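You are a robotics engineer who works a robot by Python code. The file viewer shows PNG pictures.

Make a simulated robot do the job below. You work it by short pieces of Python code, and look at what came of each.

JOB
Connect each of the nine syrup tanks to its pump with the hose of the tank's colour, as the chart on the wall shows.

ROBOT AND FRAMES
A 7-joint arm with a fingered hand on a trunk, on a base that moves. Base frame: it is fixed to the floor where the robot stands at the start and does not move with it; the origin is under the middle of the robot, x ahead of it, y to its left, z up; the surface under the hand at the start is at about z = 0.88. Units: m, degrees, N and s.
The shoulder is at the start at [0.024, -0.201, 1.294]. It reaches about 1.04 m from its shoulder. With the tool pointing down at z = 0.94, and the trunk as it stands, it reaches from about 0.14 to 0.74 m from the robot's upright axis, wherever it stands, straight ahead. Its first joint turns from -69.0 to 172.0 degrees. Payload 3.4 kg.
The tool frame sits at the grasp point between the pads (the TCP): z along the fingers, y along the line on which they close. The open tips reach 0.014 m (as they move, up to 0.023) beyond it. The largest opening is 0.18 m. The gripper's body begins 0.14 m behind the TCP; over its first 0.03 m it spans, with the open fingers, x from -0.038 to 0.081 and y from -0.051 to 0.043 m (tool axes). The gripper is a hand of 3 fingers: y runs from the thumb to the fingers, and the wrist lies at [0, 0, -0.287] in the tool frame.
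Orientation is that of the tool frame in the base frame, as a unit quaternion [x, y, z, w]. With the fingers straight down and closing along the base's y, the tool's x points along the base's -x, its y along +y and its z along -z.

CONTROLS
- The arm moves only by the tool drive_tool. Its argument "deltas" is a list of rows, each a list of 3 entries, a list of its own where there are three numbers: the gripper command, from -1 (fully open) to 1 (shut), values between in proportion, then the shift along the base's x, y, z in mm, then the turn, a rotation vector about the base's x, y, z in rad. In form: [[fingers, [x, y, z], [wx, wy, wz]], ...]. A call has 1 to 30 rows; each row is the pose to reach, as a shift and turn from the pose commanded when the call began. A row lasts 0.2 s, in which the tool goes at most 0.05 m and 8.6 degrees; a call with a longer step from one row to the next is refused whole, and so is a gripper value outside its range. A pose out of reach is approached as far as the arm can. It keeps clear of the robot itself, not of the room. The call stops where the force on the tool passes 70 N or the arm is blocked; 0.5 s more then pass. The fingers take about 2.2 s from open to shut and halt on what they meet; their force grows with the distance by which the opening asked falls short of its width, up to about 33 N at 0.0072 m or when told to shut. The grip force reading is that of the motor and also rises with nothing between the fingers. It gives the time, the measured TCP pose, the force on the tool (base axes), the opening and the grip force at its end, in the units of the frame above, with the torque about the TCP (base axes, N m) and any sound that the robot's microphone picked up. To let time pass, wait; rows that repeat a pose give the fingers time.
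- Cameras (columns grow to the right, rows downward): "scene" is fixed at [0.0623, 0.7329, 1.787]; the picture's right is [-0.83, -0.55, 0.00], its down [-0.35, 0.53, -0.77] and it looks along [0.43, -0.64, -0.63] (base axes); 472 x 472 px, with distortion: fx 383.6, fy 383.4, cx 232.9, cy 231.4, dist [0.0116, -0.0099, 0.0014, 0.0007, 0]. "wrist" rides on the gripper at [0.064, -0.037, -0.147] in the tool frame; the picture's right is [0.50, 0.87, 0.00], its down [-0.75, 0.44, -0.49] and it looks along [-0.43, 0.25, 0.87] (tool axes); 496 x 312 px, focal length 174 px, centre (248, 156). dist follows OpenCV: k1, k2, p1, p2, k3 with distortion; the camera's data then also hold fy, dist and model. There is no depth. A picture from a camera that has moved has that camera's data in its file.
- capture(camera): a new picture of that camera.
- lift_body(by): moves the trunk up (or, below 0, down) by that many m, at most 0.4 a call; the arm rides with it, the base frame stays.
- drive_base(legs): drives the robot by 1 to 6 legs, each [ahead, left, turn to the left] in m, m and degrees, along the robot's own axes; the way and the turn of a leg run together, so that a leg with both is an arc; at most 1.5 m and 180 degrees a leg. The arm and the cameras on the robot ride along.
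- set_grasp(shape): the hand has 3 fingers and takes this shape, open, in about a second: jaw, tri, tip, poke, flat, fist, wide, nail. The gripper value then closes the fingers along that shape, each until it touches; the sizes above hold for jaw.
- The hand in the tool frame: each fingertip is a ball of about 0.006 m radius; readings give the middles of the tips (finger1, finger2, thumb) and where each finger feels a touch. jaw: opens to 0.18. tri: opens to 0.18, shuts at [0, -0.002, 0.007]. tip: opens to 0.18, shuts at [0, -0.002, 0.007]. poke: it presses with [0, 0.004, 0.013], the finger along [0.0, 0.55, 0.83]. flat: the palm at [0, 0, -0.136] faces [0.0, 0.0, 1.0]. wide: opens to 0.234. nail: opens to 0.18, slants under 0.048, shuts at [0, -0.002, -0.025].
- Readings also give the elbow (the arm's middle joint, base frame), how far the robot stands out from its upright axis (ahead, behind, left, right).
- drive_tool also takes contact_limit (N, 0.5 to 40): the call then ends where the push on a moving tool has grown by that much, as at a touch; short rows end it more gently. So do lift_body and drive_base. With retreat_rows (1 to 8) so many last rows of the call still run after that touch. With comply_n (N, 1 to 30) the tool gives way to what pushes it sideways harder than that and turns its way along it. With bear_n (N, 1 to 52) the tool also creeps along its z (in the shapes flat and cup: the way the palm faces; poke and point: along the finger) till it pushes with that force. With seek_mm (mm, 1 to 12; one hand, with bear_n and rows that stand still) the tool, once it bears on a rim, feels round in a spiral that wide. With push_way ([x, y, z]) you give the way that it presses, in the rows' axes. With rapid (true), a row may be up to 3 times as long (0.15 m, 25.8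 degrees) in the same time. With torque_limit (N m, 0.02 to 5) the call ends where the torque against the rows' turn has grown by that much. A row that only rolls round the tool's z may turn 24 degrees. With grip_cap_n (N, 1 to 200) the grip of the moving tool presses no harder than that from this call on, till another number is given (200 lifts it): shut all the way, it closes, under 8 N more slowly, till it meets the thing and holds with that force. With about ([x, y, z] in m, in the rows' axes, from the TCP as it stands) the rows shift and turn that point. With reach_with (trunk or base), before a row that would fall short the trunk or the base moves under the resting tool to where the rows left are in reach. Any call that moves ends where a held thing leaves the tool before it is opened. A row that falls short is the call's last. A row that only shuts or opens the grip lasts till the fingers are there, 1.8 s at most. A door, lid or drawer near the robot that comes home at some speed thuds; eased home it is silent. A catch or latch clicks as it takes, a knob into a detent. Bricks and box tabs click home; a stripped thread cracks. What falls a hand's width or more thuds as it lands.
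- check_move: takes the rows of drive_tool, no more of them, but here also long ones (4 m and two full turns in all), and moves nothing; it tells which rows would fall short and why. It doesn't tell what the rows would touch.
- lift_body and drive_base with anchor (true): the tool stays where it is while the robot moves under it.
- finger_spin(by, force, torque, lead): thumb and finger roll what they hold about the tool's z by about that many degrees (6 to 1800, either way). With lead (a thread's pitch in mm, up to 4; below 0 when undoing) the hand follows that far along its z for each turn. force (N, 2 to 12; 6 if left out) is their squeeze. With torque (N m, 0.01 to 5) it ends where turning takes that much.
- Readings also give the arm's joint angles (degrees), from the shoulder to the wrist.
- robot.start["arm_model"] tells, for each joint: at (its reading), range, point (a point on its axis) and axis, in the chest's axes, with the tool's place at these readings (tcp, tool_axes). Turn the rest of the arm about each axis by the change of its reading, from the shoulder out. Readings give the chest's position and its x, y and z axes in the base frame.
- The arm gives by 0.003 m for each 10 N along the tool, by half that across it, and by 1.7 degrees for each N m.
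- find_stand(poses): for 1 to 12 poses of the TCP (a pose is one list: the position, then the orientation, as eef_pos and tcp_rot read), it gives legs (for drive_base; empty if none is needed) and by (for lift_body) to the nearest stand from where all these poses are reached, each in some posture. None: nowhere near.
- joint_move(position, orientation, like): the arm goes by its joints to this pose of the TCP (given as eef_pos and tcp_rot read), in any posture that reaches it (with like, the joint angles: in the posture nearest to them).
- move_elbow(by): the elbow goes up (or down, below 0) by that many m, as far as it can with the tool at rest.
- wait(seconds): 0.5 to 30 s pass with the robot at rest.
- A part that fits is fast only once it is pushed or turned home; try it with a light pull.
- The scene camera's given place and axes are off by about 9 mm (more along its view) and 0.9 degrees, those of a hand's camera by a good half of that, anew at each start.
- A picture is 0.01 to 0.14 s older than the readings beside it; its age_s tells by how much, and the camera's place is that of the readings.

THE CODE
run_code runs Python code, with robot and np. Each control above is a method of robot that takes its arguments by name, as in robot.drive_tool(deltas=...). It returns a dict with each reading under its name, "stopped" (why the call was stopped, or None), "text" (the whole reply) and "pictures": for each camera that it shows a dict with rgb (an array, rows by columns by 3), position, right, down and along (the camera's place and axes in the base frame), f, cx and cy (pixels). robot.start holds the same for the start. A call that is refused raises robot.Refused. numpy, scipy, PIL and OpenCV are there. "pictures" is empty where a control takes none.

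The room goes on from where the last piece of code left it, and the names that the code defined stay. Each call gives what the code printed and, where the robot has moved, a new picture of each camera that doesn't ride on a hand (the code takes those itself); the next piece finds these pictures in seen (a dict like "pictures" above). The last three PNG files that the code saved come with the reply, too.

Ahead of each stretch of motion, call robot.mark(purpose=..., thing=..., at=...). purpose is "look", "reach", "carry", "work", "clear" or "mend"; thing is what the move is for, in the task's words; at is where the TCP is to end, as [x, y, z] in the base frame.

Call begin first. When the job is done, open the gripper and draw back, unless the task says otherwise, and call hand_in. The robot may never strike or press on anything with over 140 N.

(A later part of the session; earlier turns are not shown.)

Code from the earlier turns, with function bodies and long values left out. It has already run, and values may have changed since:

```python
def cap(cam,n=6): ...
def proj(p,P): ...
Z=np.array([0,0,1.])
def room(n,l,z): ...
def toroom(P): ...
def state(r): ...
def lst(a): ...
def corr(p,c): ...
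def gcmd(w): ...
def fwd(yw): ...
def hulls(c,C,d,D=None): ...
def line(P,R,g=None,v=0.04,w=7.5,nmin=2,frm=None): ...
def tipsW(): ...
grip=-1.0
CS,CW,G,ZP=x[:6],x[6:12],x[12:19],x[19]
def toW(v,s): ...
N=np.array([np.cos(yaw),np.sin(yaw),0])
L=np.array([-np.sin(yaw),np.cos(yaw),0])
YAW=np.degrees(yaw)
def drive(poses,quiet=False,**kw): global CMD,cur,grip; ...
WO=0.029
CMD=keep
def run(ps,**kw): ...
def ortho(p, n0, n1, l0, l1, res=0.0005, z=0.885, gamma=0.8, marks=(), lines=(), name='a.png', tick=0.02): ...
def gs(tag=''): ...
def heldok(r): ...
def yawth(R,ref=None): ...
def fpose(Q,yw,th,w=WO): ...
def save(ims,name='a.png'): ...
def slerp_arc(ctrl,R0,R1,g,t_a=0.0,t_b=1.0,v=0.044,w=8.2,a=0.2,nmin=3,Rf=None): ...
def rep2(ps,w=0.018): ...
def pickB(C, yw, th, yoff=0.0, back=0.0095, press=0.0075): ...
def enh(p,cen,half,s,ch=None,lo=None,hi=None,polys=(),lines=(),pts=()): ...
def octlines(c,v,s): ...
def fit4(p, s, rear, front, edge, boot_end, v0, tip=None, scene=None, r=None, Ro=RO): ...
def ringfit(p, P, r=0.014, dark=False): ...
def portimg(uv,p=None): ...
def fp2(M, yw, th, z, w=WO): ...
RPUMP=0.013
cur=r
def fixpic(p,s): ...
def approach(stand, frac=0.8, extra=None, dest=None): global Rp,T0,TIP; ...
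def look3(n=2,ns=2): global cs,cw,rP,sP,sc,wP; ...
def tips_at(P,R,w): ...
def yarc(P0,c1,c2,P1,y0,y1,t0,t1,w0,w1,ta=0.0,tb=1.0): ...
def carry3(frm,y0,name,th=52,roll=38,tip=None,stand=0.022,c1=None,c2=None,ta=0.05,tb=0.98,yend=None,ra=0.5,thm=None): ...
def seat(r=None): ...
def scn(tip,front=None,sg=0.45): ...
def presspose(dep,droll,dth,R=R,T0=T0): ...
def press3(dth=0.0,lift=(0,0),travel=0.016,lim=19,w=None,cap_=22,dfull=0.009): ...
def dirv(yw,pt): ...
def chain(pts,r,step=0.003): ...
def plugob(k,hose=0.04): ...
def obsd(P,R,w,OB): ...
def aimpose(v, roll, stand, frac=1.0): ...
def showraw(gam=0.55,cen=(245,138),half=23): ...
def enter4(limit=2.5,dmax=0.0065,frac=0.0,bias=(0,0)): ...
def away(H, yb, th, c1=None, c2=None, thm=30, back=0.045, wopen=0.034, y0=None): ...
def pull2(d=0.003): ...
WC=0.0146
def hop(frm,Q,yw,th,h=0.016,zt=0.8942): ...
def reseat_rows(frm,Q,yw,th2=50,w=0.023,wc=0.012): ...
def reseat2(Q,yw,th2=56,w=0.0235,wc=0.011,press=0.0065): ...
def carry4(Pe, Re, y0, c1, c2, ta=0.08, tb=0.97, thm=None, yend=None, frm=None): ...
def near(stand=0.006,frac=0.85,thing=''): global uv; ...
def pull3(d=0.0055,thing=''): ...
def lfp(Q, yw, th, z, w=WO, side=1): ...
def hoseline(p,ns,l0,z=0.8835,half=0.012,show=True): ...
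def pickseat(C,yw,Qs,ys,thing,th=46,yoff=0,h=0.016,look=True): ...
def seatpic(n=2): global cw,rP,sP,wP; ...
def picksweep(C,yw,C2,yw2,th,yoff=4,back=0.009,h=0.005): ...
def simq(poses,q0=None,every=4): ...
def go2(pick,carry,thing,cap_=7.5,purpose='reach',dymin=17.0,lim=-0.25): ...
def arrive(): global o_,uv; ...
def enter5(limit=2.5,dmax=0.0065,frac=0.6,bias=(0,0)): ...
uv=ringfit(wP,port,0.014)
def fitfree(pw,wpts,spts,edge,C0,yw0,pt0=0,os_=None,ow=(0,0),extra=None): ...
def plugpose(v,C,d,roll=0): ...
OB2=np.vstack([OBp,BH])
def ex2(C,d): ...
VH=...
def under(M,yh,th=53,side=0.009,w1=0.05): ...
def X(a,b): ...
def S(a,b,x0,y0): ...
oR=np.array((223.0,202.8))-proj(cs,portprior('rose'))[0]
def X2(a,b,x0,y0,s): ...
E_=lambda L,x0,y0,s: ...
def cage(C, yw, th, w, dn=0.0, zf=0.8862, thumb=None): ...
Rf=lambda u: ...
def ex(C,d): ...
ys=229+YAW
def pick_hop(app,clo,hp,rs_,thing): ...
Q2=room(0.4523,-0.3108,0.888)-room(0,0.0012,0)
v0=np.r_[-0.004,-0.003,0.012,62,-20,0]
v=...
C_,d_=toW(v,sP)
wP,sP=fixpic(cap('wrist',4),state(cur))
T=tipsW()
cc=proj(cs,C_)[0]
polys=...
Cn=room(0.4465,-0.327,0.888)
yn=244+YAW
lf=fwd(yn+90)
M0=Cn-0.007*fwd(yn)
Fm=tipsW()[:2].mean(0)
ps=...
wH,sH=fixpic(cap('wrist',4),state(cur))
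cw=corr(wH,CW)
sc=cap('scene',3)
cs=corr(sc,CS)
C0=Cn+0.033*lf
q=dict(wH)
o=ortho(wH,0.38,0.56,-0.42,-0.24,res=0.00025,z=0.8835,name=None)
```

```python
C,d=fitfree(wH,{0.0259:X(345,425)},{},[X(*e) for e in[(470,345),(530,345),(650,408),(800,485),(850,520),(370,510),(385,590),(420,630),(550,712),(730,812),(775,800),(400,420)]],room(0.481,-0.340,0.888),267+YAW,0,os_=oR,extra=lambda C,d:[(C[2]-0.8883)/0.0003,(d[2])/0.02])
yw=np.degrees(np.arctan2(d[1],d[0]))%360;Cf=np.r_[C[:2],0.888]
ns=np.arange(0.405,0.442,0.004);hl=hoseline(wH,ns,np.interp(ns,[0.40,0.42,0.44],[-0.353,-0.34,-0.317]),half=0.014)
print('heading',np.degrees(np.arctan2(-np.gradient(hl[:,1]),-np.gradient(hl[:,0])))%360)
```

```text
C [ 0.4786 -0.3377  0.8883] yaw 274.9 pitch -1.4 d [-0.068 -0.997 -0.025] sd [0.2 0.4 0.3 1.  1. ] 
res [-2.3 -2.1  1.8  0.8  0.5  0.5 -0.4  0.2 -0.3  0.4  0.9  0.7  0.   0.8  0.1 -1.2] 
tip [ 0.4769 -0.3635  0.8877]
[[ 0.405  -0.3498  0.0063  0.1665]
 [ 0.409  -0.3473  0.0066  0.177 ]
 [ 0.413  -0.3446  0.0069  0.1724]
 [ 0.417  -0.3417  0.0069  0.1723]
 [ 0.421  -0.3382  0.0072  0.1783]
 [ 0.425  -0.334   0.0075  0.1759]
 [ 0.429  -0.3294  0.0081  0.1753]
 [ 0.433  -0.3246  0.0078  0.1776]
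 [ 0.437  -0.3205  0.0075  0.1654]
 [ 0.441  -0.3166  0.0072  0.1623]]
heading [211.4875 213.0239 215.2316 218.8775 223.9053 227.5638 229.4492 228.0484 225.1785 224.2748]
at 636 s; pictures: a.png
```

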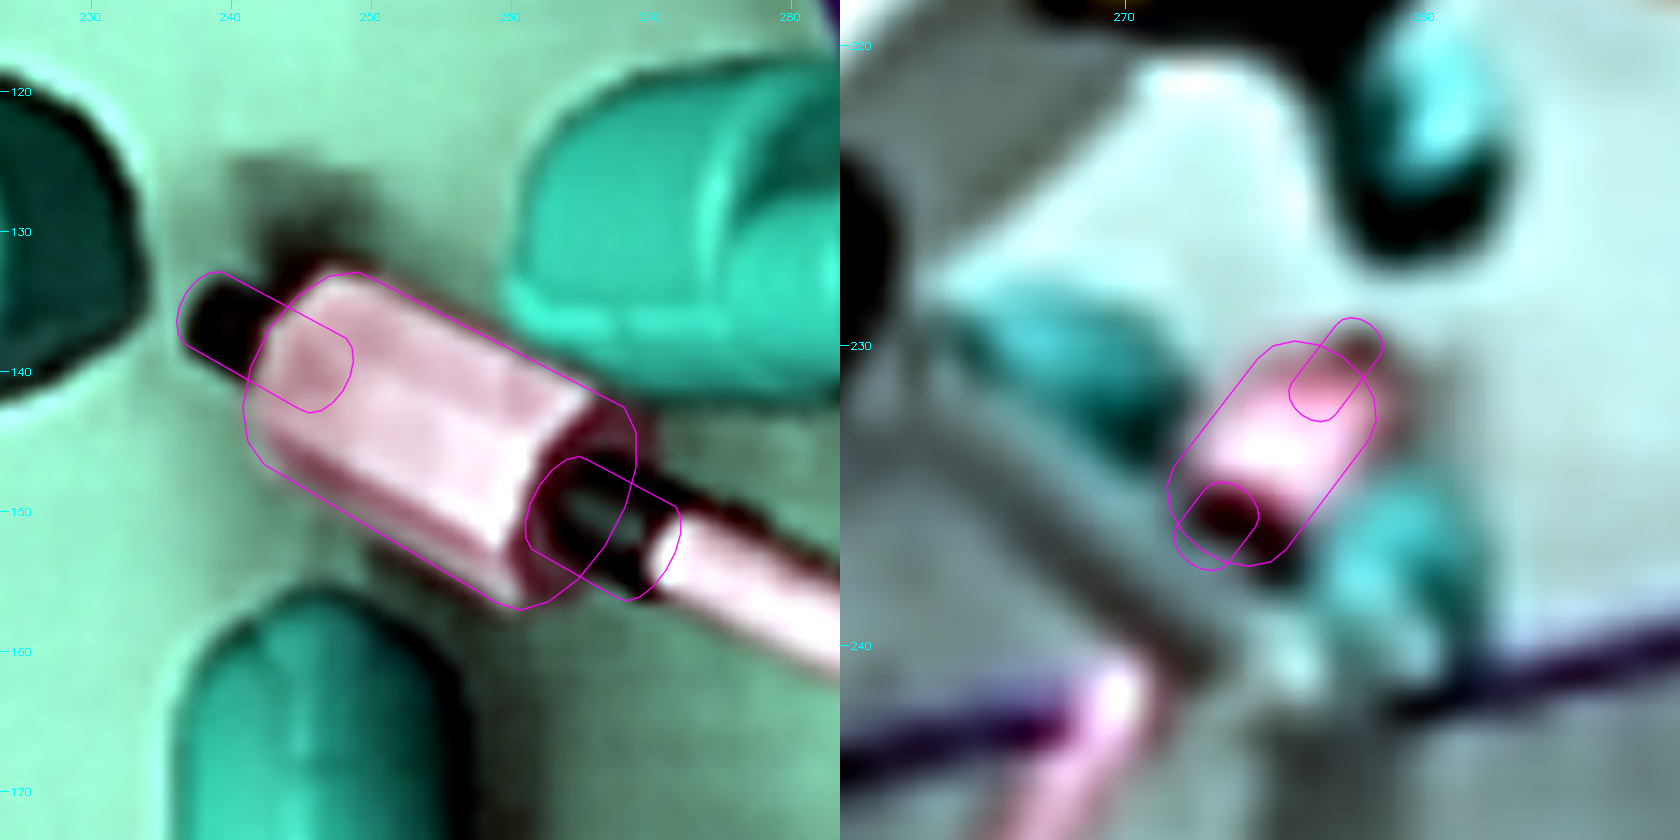

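```python
e_=state(cur)['P']-CMD['P'];e_[2]=0;eb=0.6*e_
app,clo=pickB(Cf-eb,yw,46,yoff=1,back=0.0085);frm=dict(P=clo[-1][0],R=clo[-1][1],g=clo[-1][2])
Qs=room(0.431,-0.327,0.888);ys=231+YAW
P1,R1=fpose(np.r_[(Qs-eb)[:2],0.8945],ys,51,WC);P0=frm['P'];dd=P1-P0;dd[2]=0
hp=slerp_arc([P0,P0+0.045*Z,P1+0.03*Z+0.25*dd,P1],frm['R'],R1,frm['g'],0.15,0.8,v=0.03,w=8,a=0.2,nmin=5)
rep2(app+clo+hp)
robot.mark(purpose='reach',thing='pink hose plug',at=lst(clo[-1][0]))
r=drive(app+clo,grip_cap_n=7.5);gs('closed');sz=seat();print('contact z',sz)
if not r['stopped'] and heldok(r) and sz[:2].mean()<1.5:
    robot.mark(purpose='carry',thing='pink hose plug, rested on a hose to deepen the grip',at=lst(P1))
    r=drive(hp+[hp[-1]]);gs('on hose');print(seat())
seatpic()
T=tipsW();o=ortho(wP,0.37,0.51,-0.39,-0.26,res=0.0002,z=0.8835,marks=[(Qs,0.002)]+[(t,0.006) for t in T[:2]]+[(room(n_,l_,0),0.0008) for n_,l_ in hl[:,:2]],name='o.png')
```

```text
rows 20 clear face/head/table/wall [ 0.078  0.077 -0.005  0.296] | every row is in reach
t=638.4 room [ 0.4786 -0.3297  0.8954] err [0.1 1.7 3.2] F [-0.3  0.3  6.7] w 0.0209 gf 7.7 q [ 46  78 -91 113  45 -98 -17] elb [ 0.28 -0.34  1.3 ]  
      touch [[0.0088, 0.0039, 0.0075], [-0.0081, 0.0046, 0.007], [0.0002, -0.0116, 0.0088]] tips [[0.0127, 0.0046, 0.0063], [-0.0127, 0.0041, 0.0062], [-0.0002, -0.0156, 0.0062]]
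   closed F y 4.3 halfx 12.7  T y -15.6  dy 19.9 dz -0.0 gf 7.7 touch [True, True, True]  W [0.8877 0.8882 0.9023]
contact z [-0.6 -0.8  9.6]
t=641.0 room [ 0.4313 -0.3268  0.9048] err [0.2 0.6 0.5] F [ 0.2  0.6 -0.4] w 0.0191 gf 8.2 q [  50   73  -87   99   72 -109    2] elb [ 0.31 -0.32  1.28]  
      touch [[0.0093, 0.0052, 0.0057], [-0.0074, 0.0052, 0.0058], [0.0008, -0.0069, 0.0079]] tips [[0.0132, 0.0047, 0.0062], [-0.0122, 0.0043, 0.0058], [-0.0001, -0.0108, 0.0053]]
   on hose F y 4.5 halfx 12.7  T y -10.8  dy 15.3 dz -0.7 gf 8.2 touch [True, True, True]  W [0.8972 0.8978 0.9098]
[ 9.1  9.1 17.1]
at 641 s; pictures: scene, a.png, o.png
```

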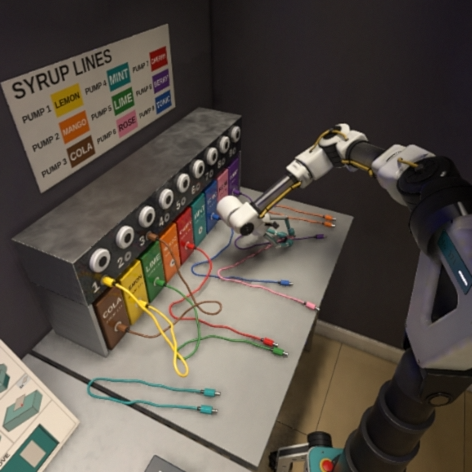

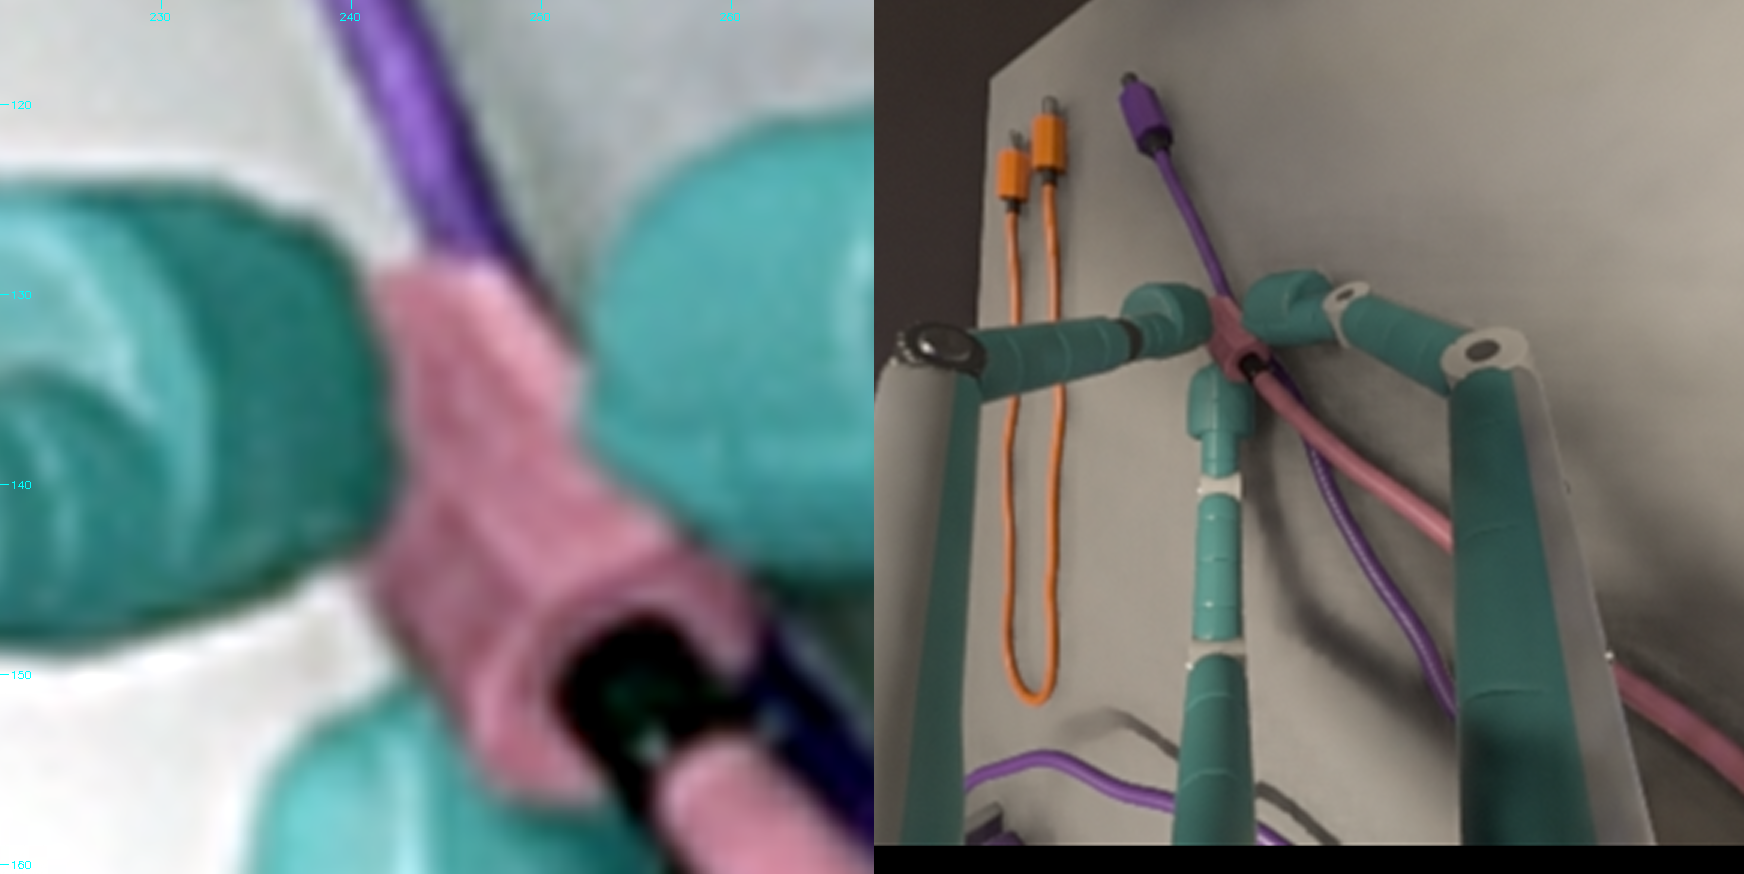

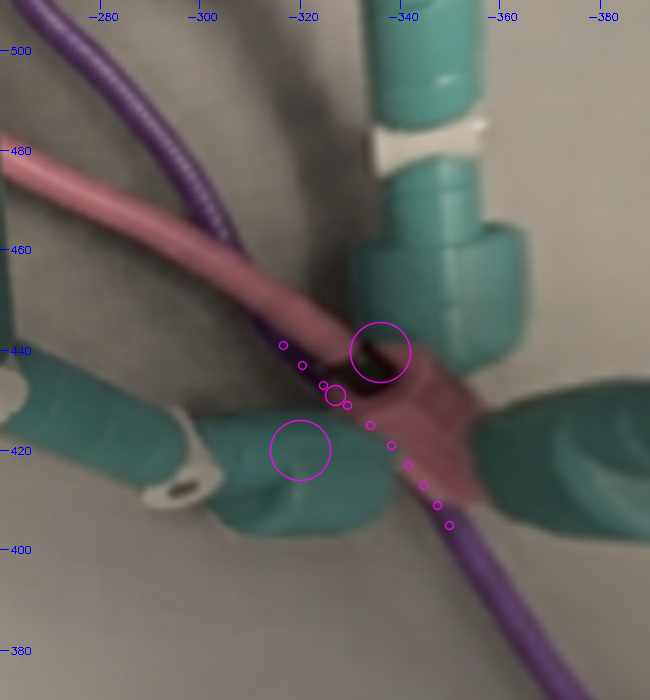

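```python
e_=state(cur)['P']-CMD['P'];e_[2]=0
rs_=[(CMD['P']-0.0035*Z,CMD['R'],grip)]+reseat2(Qs-0.001*fwd(ys)-eb*0.6,ys+1)
r=drive(rs_);gs('reseated');print(seat());seatpic()
```

```text
t=645.5 room [ 0.4321 -0.3247  0.8935] err [0.4 1.7 1.2] F [1.3 2.1 7.7] w 0.0211 gf 7.5 q [  50   69  -88   94   71 -112    1] elb [ 0.32 -0.3   1.27]  
      touch [[0.0089, 0.003, 0.0056], [-0.0069, 0.0013, 0.0041], [-0.0005, -0.0141, 0.0082]] tips [[0.0109, 0.0047, 0.0047], [-0.0098, 0.0037, 0.0064], [0.0, -0.0167, 0.0068]]
   reseated F y 4.2 halfx 10.3  T y -16.7  dy 20.9 dz 1.2 gf 7.5 touch [True, True, True]  W [0.887  0.8869 0.9036]
[-0.1  2.1 12.6]
at 646 s; pictures: scene, a.png
```

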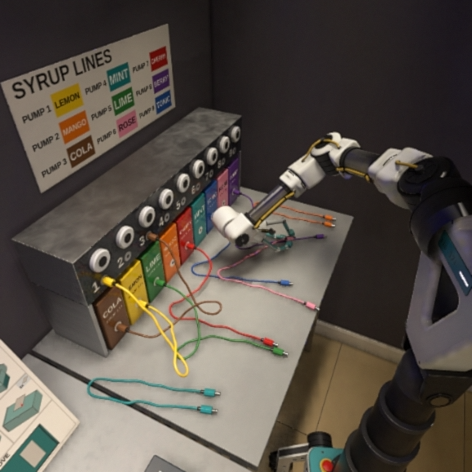

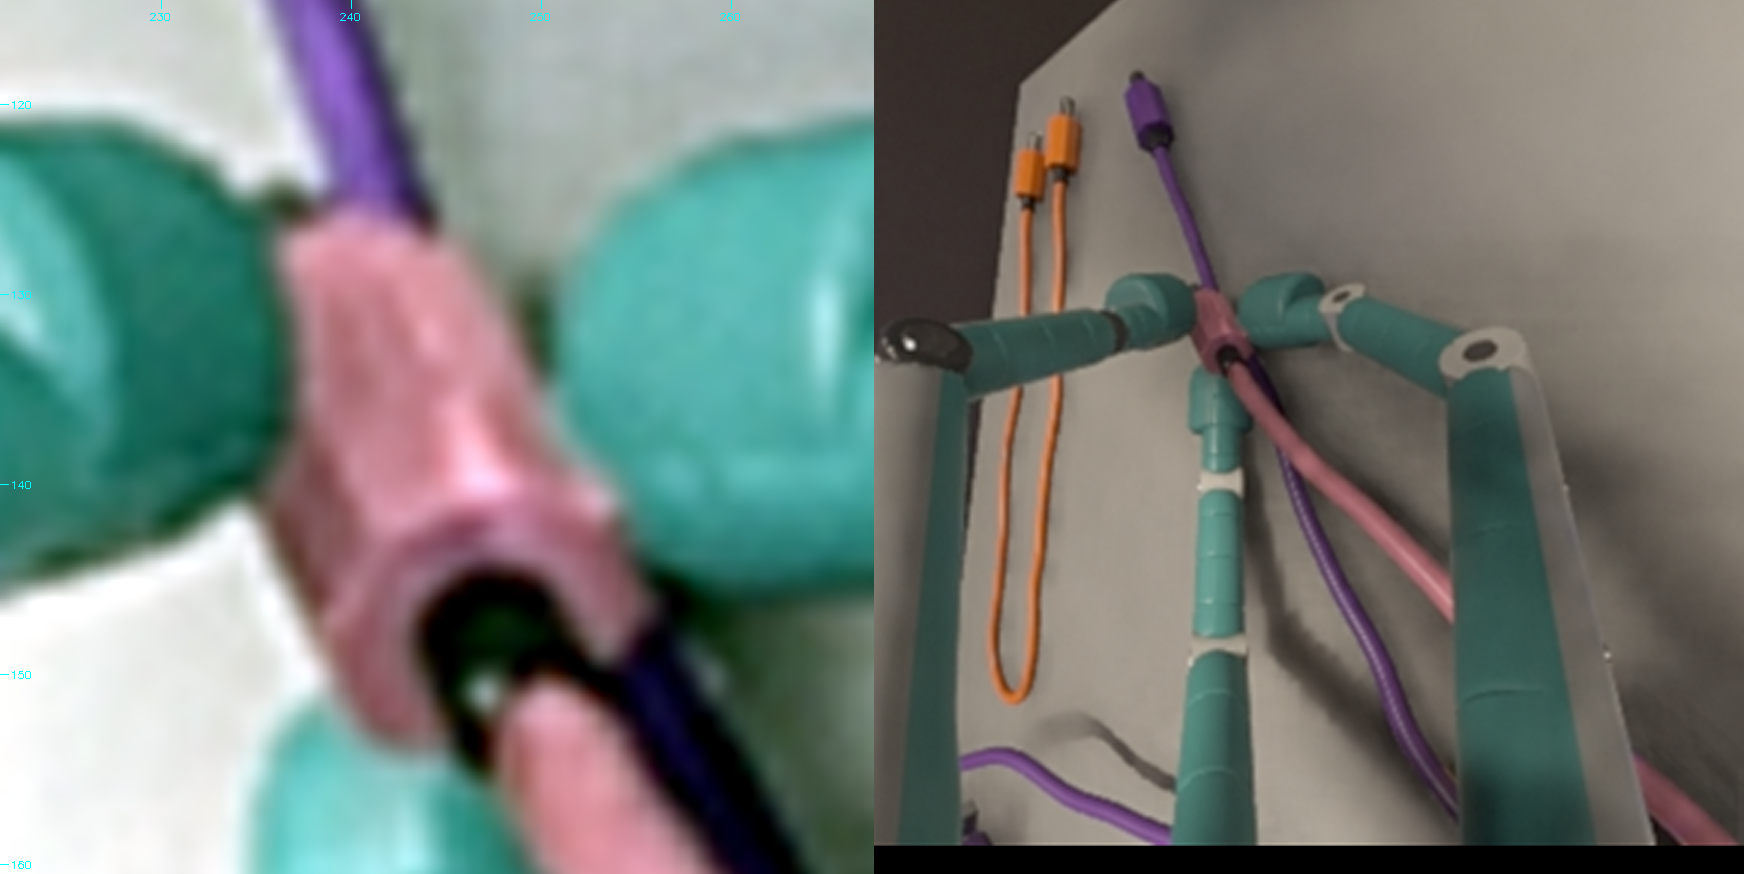

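```python
port=room(0.7032,-0.3641,0.9408)
v=fit4(wP,sP,{},{},[X(*e) for e in[(250,515),(300,615),(345,710),(395,752),(440,750),(662,610),(625,530),(520,365),(455,245),(400,220),(335,212)]],X(545,720),np.r_[0,-0.004,0.012,62,3,0],tip=X(285,222))
Pe,Re=aimpose(v,0,0.018);print(toroom(Pe),yawth(Re,370))
cy=carry4(Pe,Re,240,room(0.0,0,0.11),room(-0.09,0,0.035),ta=0.08,tb=0.92,thm=48)
rep2(cy);print([round(float(obsd(P,R,0.018,OB2)),3) for P,R,g in cy],[round(float(obsd(P,R,0.018,VH)),3) for P,R,g in cy])
```

```text
v [   0.0008   -0.0047    0.0074   66.353     1.691  -147.1387] sd [0.6 0.4 1.4 0.9 0.8 3.7] 
res [ 0.9  0.3  1.1  0.3 -0.3  1.9  0.6 -0.6 -0.1  1.2  1.4  0.1  1.2 -0.3 -0.5 -1.3 -0.9  0.1  0.8]
along [-5.9 -4.6  4.2] above [-7.6 -7.3 11.2] side [  9.1 -11.6  -2.1] tip px [236.4 126. ] dir [-0.632 -0.754 -0.178] tip rel [-293.9   13.3  -51.9]
[ 0.6506 -0.3636  0.9394] (np.float64(370.4419443723569), np.float64(66.35302283127251))
rows 24 clear face/head/table/wall [ 0.033  0.086 -0.003  0.198] | every row is in reach
[0.066, 0.069, 0.075, 0.088, 0.093, 0.095, 0.098, 0.101, 0.103, 0.104, 0.105, 0.101, 0.097, 0.091, 0.085, 0.079, 0.073, 0.068, 0.063, 0.059, 0.055, 0.05, 0.048, 0.048] [0.074, 0.075, 0.077, 0.085, 0.096, 0.106, 0.109, 0.109, 0.108, 0.104, 0.096, 0.088, 0.079, 0.07, 0.061, 0.053, 0.044, 0.036, 0.031, 0.023, 0.017, 0.015, 0.013, 0.013]
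at 646 s; pictures: scene
```

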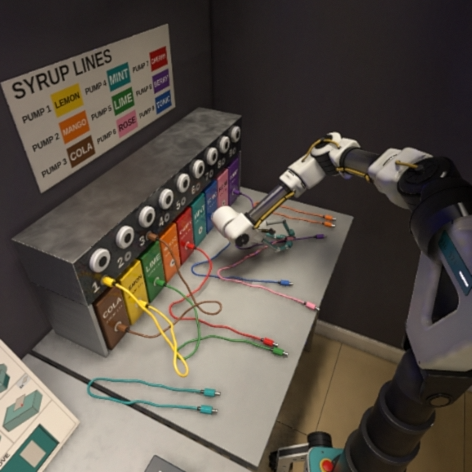

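```python
robot.mark(purpose='carry',thing='pink hose plug to the rose tank',at=lst(Pe))
r=run(cy);gs('carried')
arrive()
```

```text
t=651.7 room [ 0.6511 -0.362   0.9383] err [ 0.5  1.6 -1.1] F [ 0.3  0.1 -0.4] w 0.0185 gf 7.5 q [  43   95 -106   83  -76  -38    3] elb [ 0.21 -0.39  1.37]  
      touch [[0.0106, 0.0025, 0.0066], [-0.0065, 0.0041, 0.0052], [0.0023, -0.0096, 0.0072]] tips [[0.0136, 0.0053, 0.0057], [-0.0107, 0.0059, 0.0057], [-0.0007, -0.0133, 0.006]]
   carried F y 5.6 halfx 12.1  T y -13.3  dy 18.9 dz 0.3 gf 7.5 touch [True, True, True]  W [0.9311 0.9306 0.9481]
ring px [232.63 116.36] shift [ 0.38 -0.12] n 61 rms 0.24
wrist x0,y0 222 115 s19 | scene x0,y0 214 191 s36 offset 874
at 652 s; pictures: scene, p.png, a.png, b.png
```

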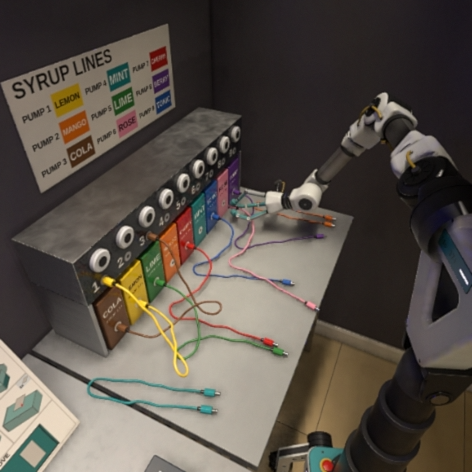

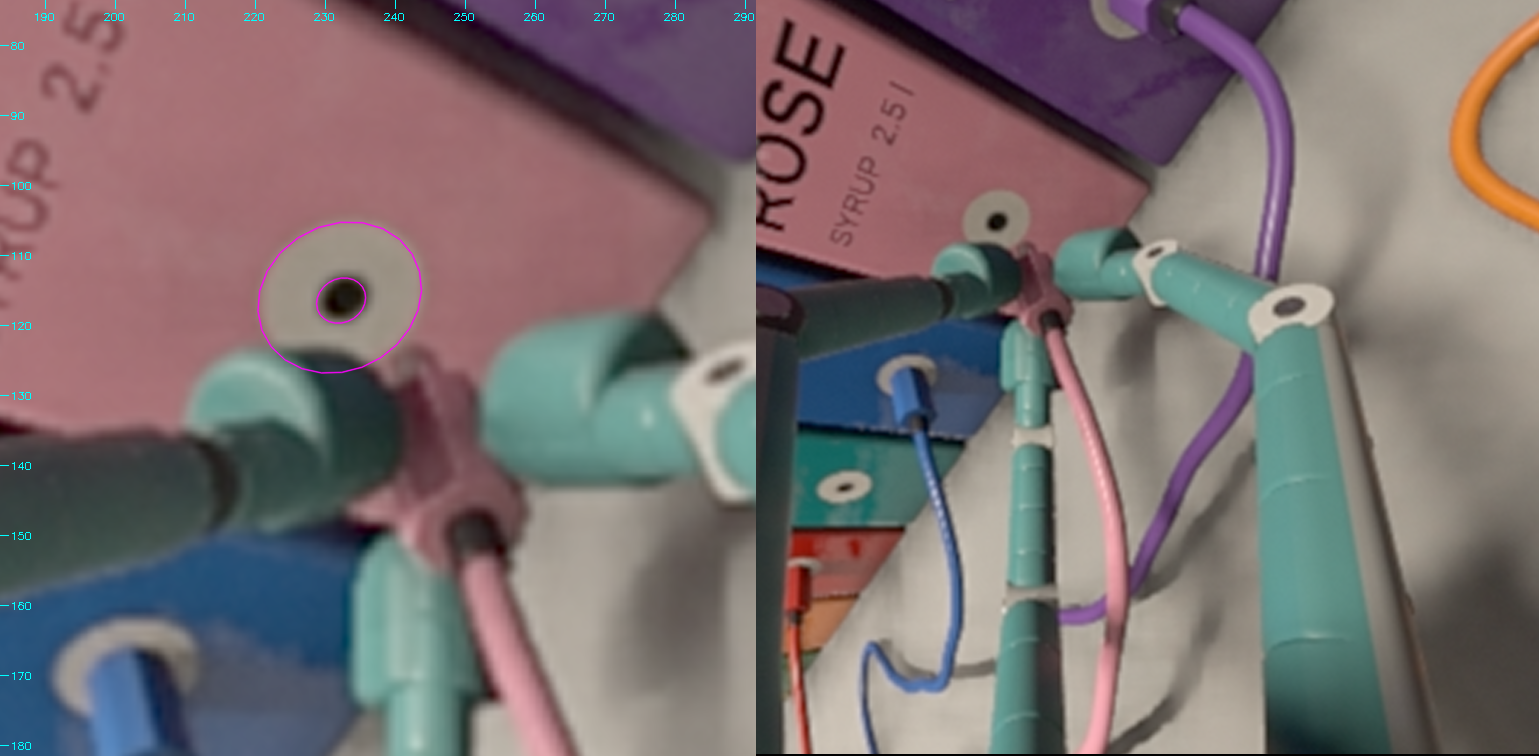

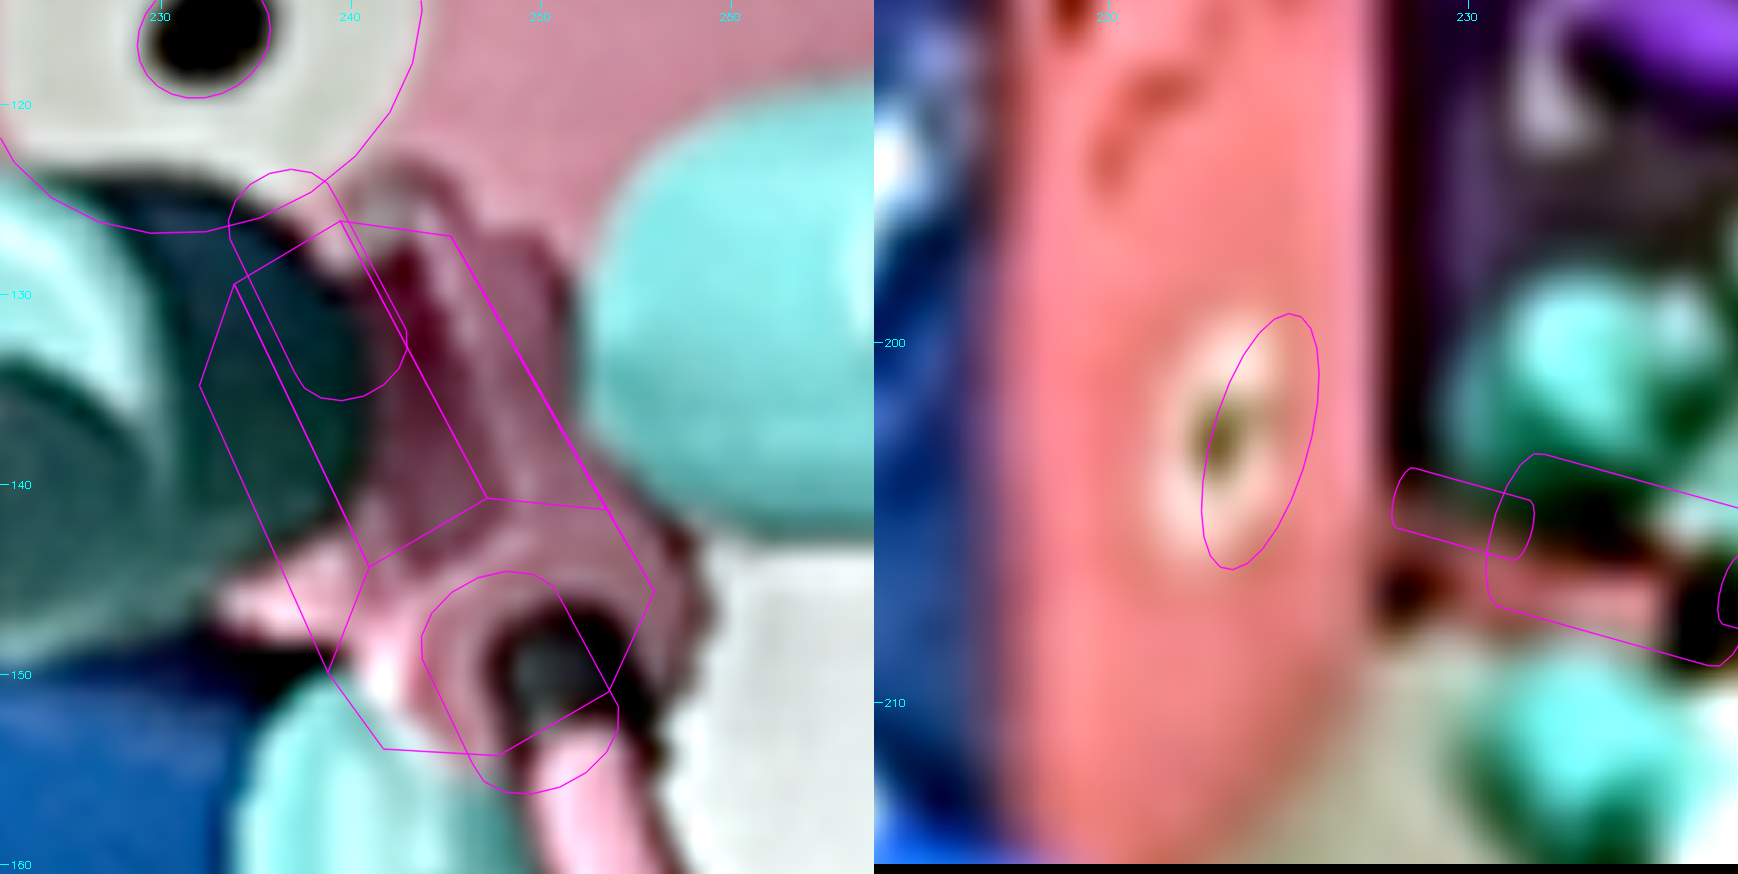

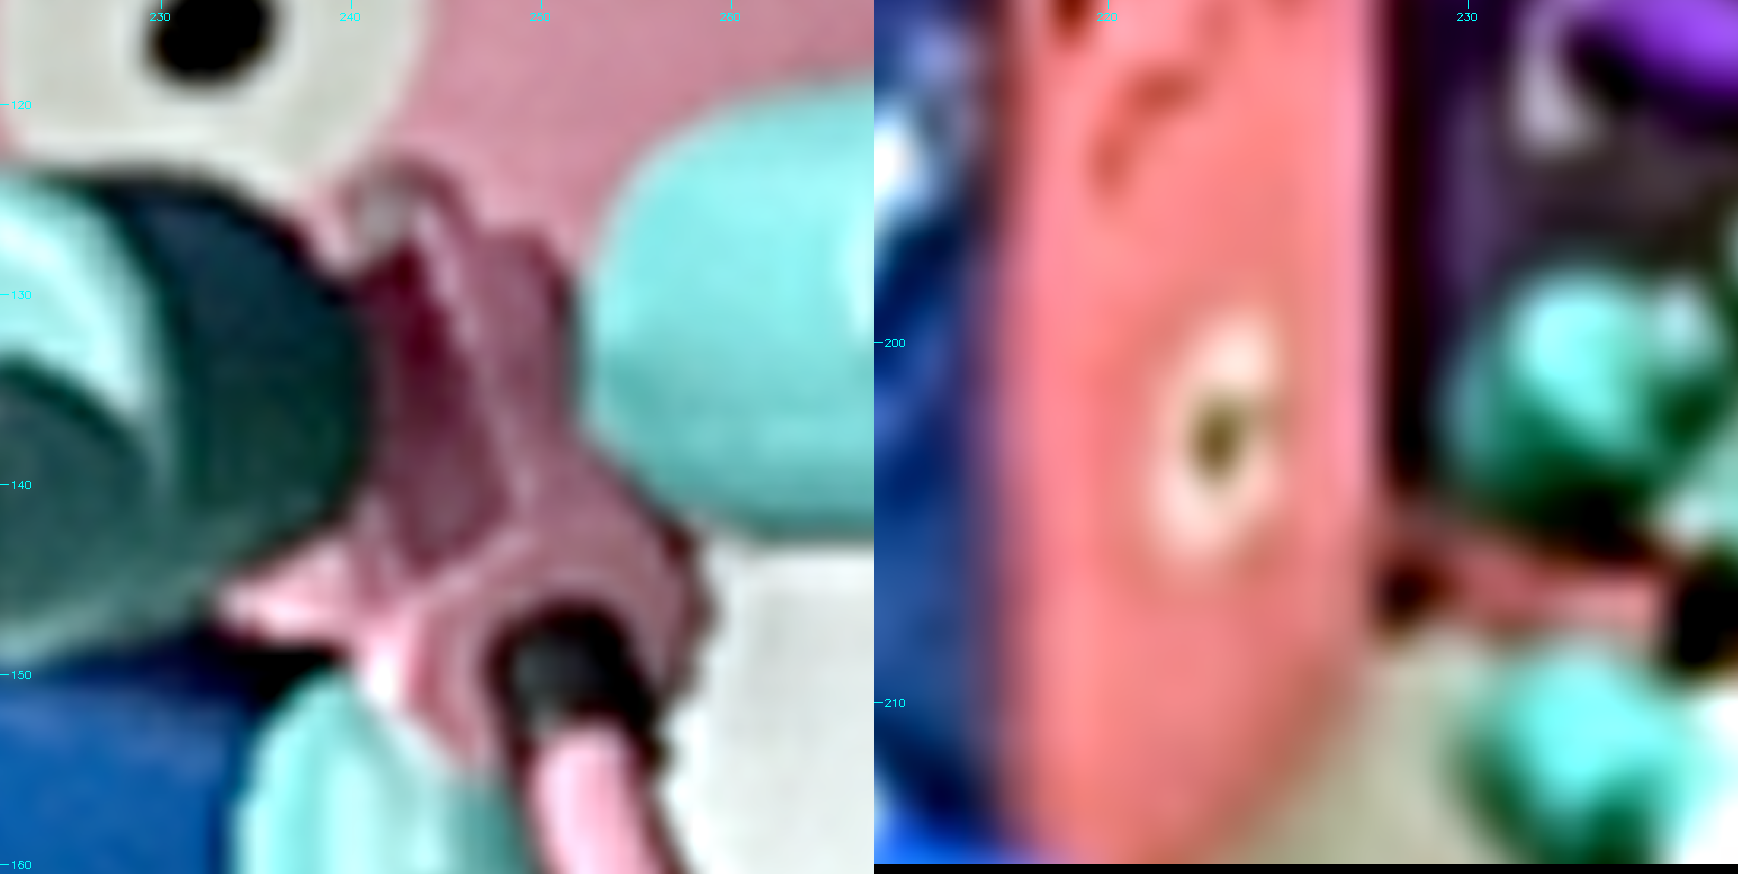

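```python
port=portimg(uv);o_=np.array((223.0,202.8))-proj(cs,port)[0];print(toroom(port))
v=fit4(wP,sP,{0:X(412,597),1:X(532,522),2:X(685,540),3:X(715,630)},{2:X(538,232)},[X(*e) for e in[(350,560),(356,672),(405,725),(460,772),(570,275),(700,680)]],X(585,745),v,tip=X(405,212),scene=scn(S(1375,530,214,191),sg=0.9))
showraw()
```

```text
[ 0.7032 -0.3644  0.9405]
v [  0.0023  -0.0009   0.0072  70.5508   6.766  -14.2875] sd [0.5 0.3 1.2 0.7 0.7 1.8] 
res [ 0.5 -0.2  0.2  0.8 -2.6  0.2  0.1 -1.1  1.2  1.5 -0.8  2.4  0.3  0.6  0.1  1.3  0.1  1.8 -0.5 -0.2  0.5 -0.2 -1.6 -0.3  0.3  1. ]
along [-2.2 -5.3  2.5] above [-5.3 -5.9 12.1] side [ 10.4 -13.7  -4.5] tip px [242.6 125.6] dir [ 0.993 -0.093 -0.077] tip rel [-19.7  -2.   -5.8]
wrist x0,y0 222 115 s19 | scene x0,y0 214 191 s36 offset 874
at 652 s; pictures: a.png, b.png
```

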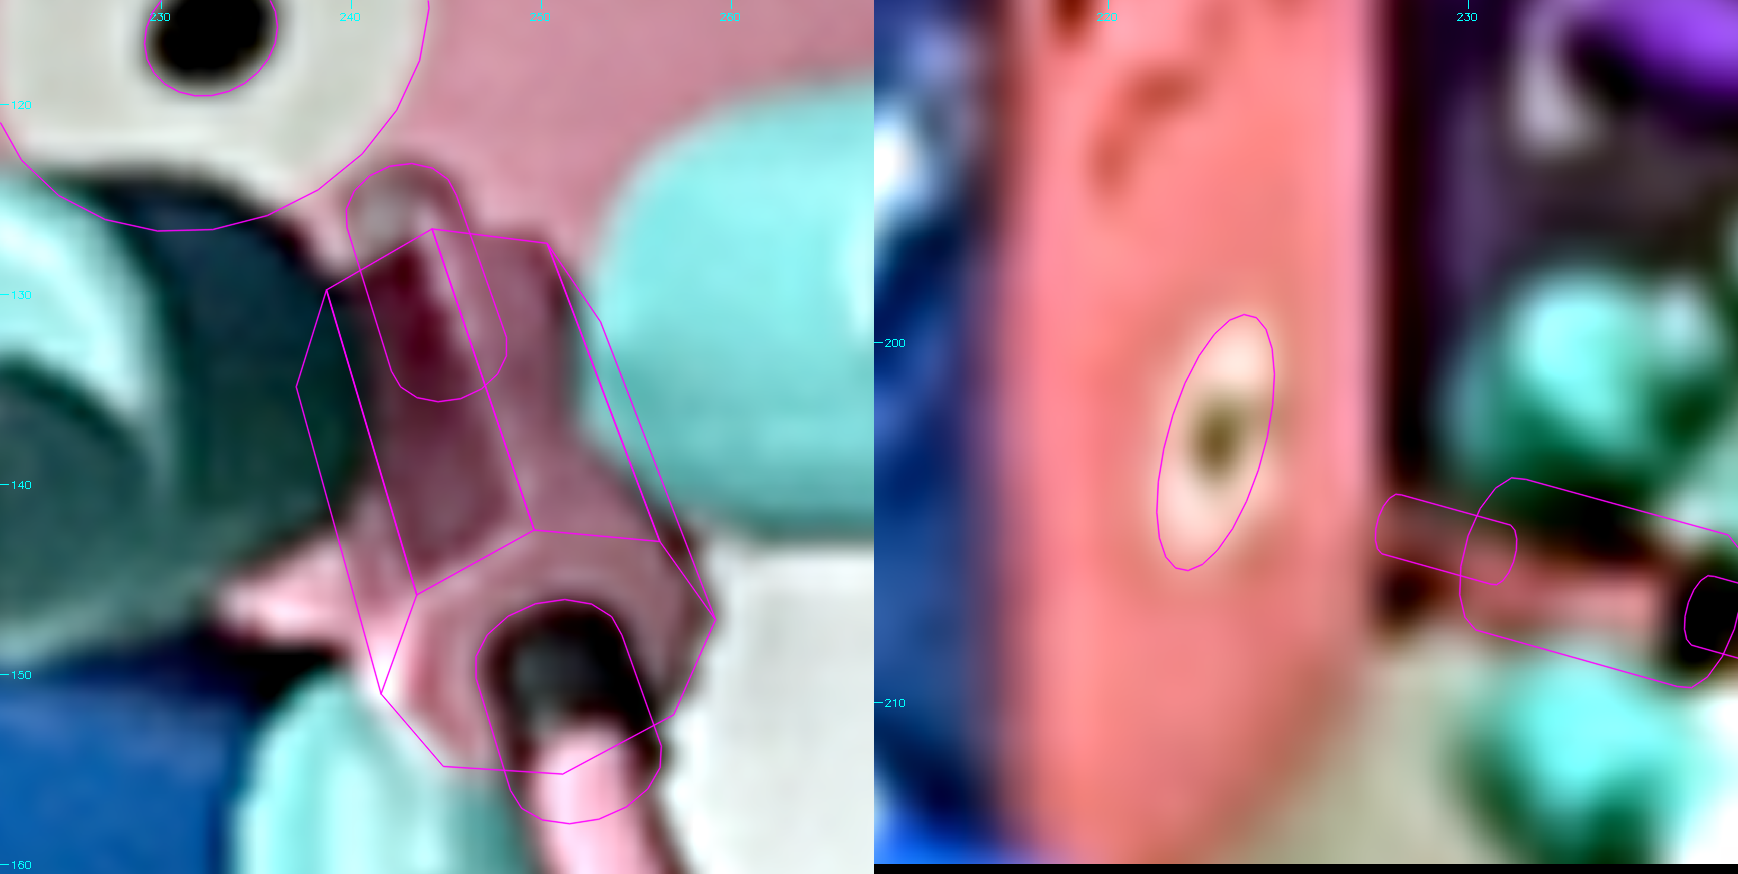

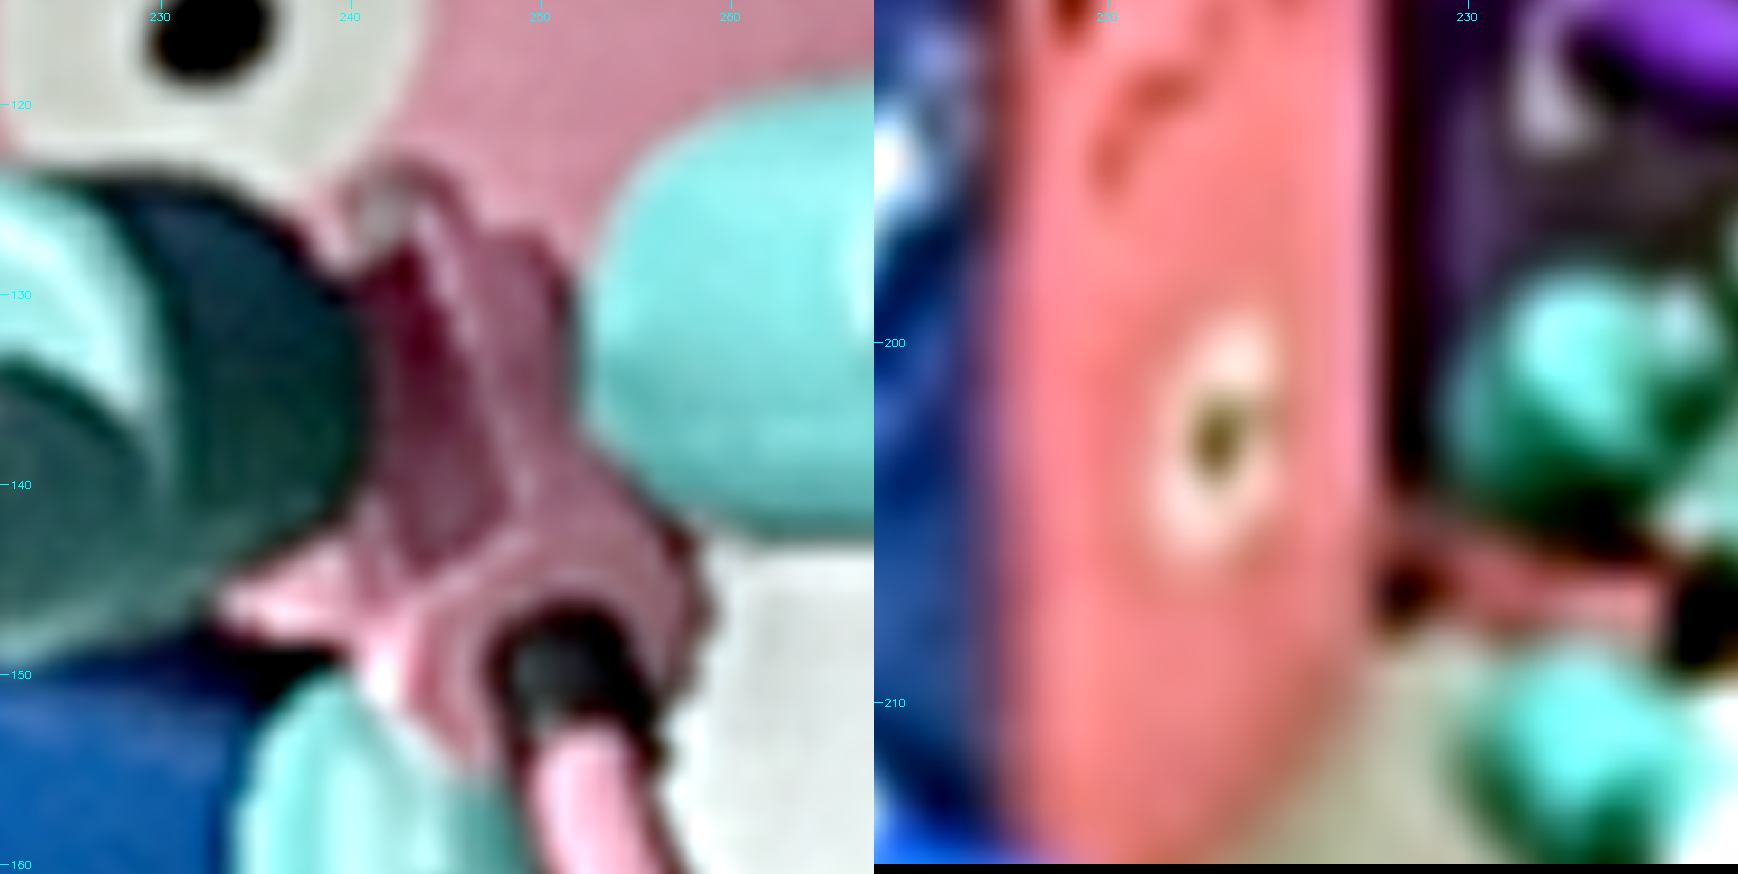

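```python
def near2(stand=0.007,frac=0.8,thing='',cap_=15):
    global uv
    P,R=approach(stand,frac);robot.mark(purpose='work',thing=thing,at=lst(P+(stand+0.013)*N))
    r=drive(line(P,R,v=0.01,w=4.5)+[(P,R,grip)],grip_cap_n=cap_);gs('near');look3(1,2);uv=ringfit(wP,port,0.014 if port[2]<1 else RPUMP,dark=port[2]>1);showraw()
near2(thing='pink hose plug into the rose tank')
```

```text
t=652.7 room [ 0.6628 -0.3614  0.9425] err [-0.1  2.6 -0.7] F [-0.4 -0.7 -1.5] w 0.0192 gf 14.9 q [  43   93 -106   77  -86  -41   12] elb [ 0.22 -0.39  1.36]  
      touch [[0.01, 0.0036, 0.006], [-0.0057, 0.0033, 0.0052], [0.0004, -0.008, 0.0062]] tips [[0.0132, 0.005, 0.0071], [-0.0091, 0.0052, 0.0058], [0.0004, -0.0108, 0.0043]]
   near F y 5.1 halfx 11.1  T y -10.8  dy 15.9 dz -2.2 gf 14.9 touch [True, True, True]  W [0.9353 0.9356 0.9511]
ring px [240.98 120.67] shift [-0.51 -0.42] n 56 rms 0.25
wrist x0,y0 222 115 s19 | scene x0,y0 214 191 s36 offset 874
at 653 s; pictures: scene, p.png, a.png, b.png
```

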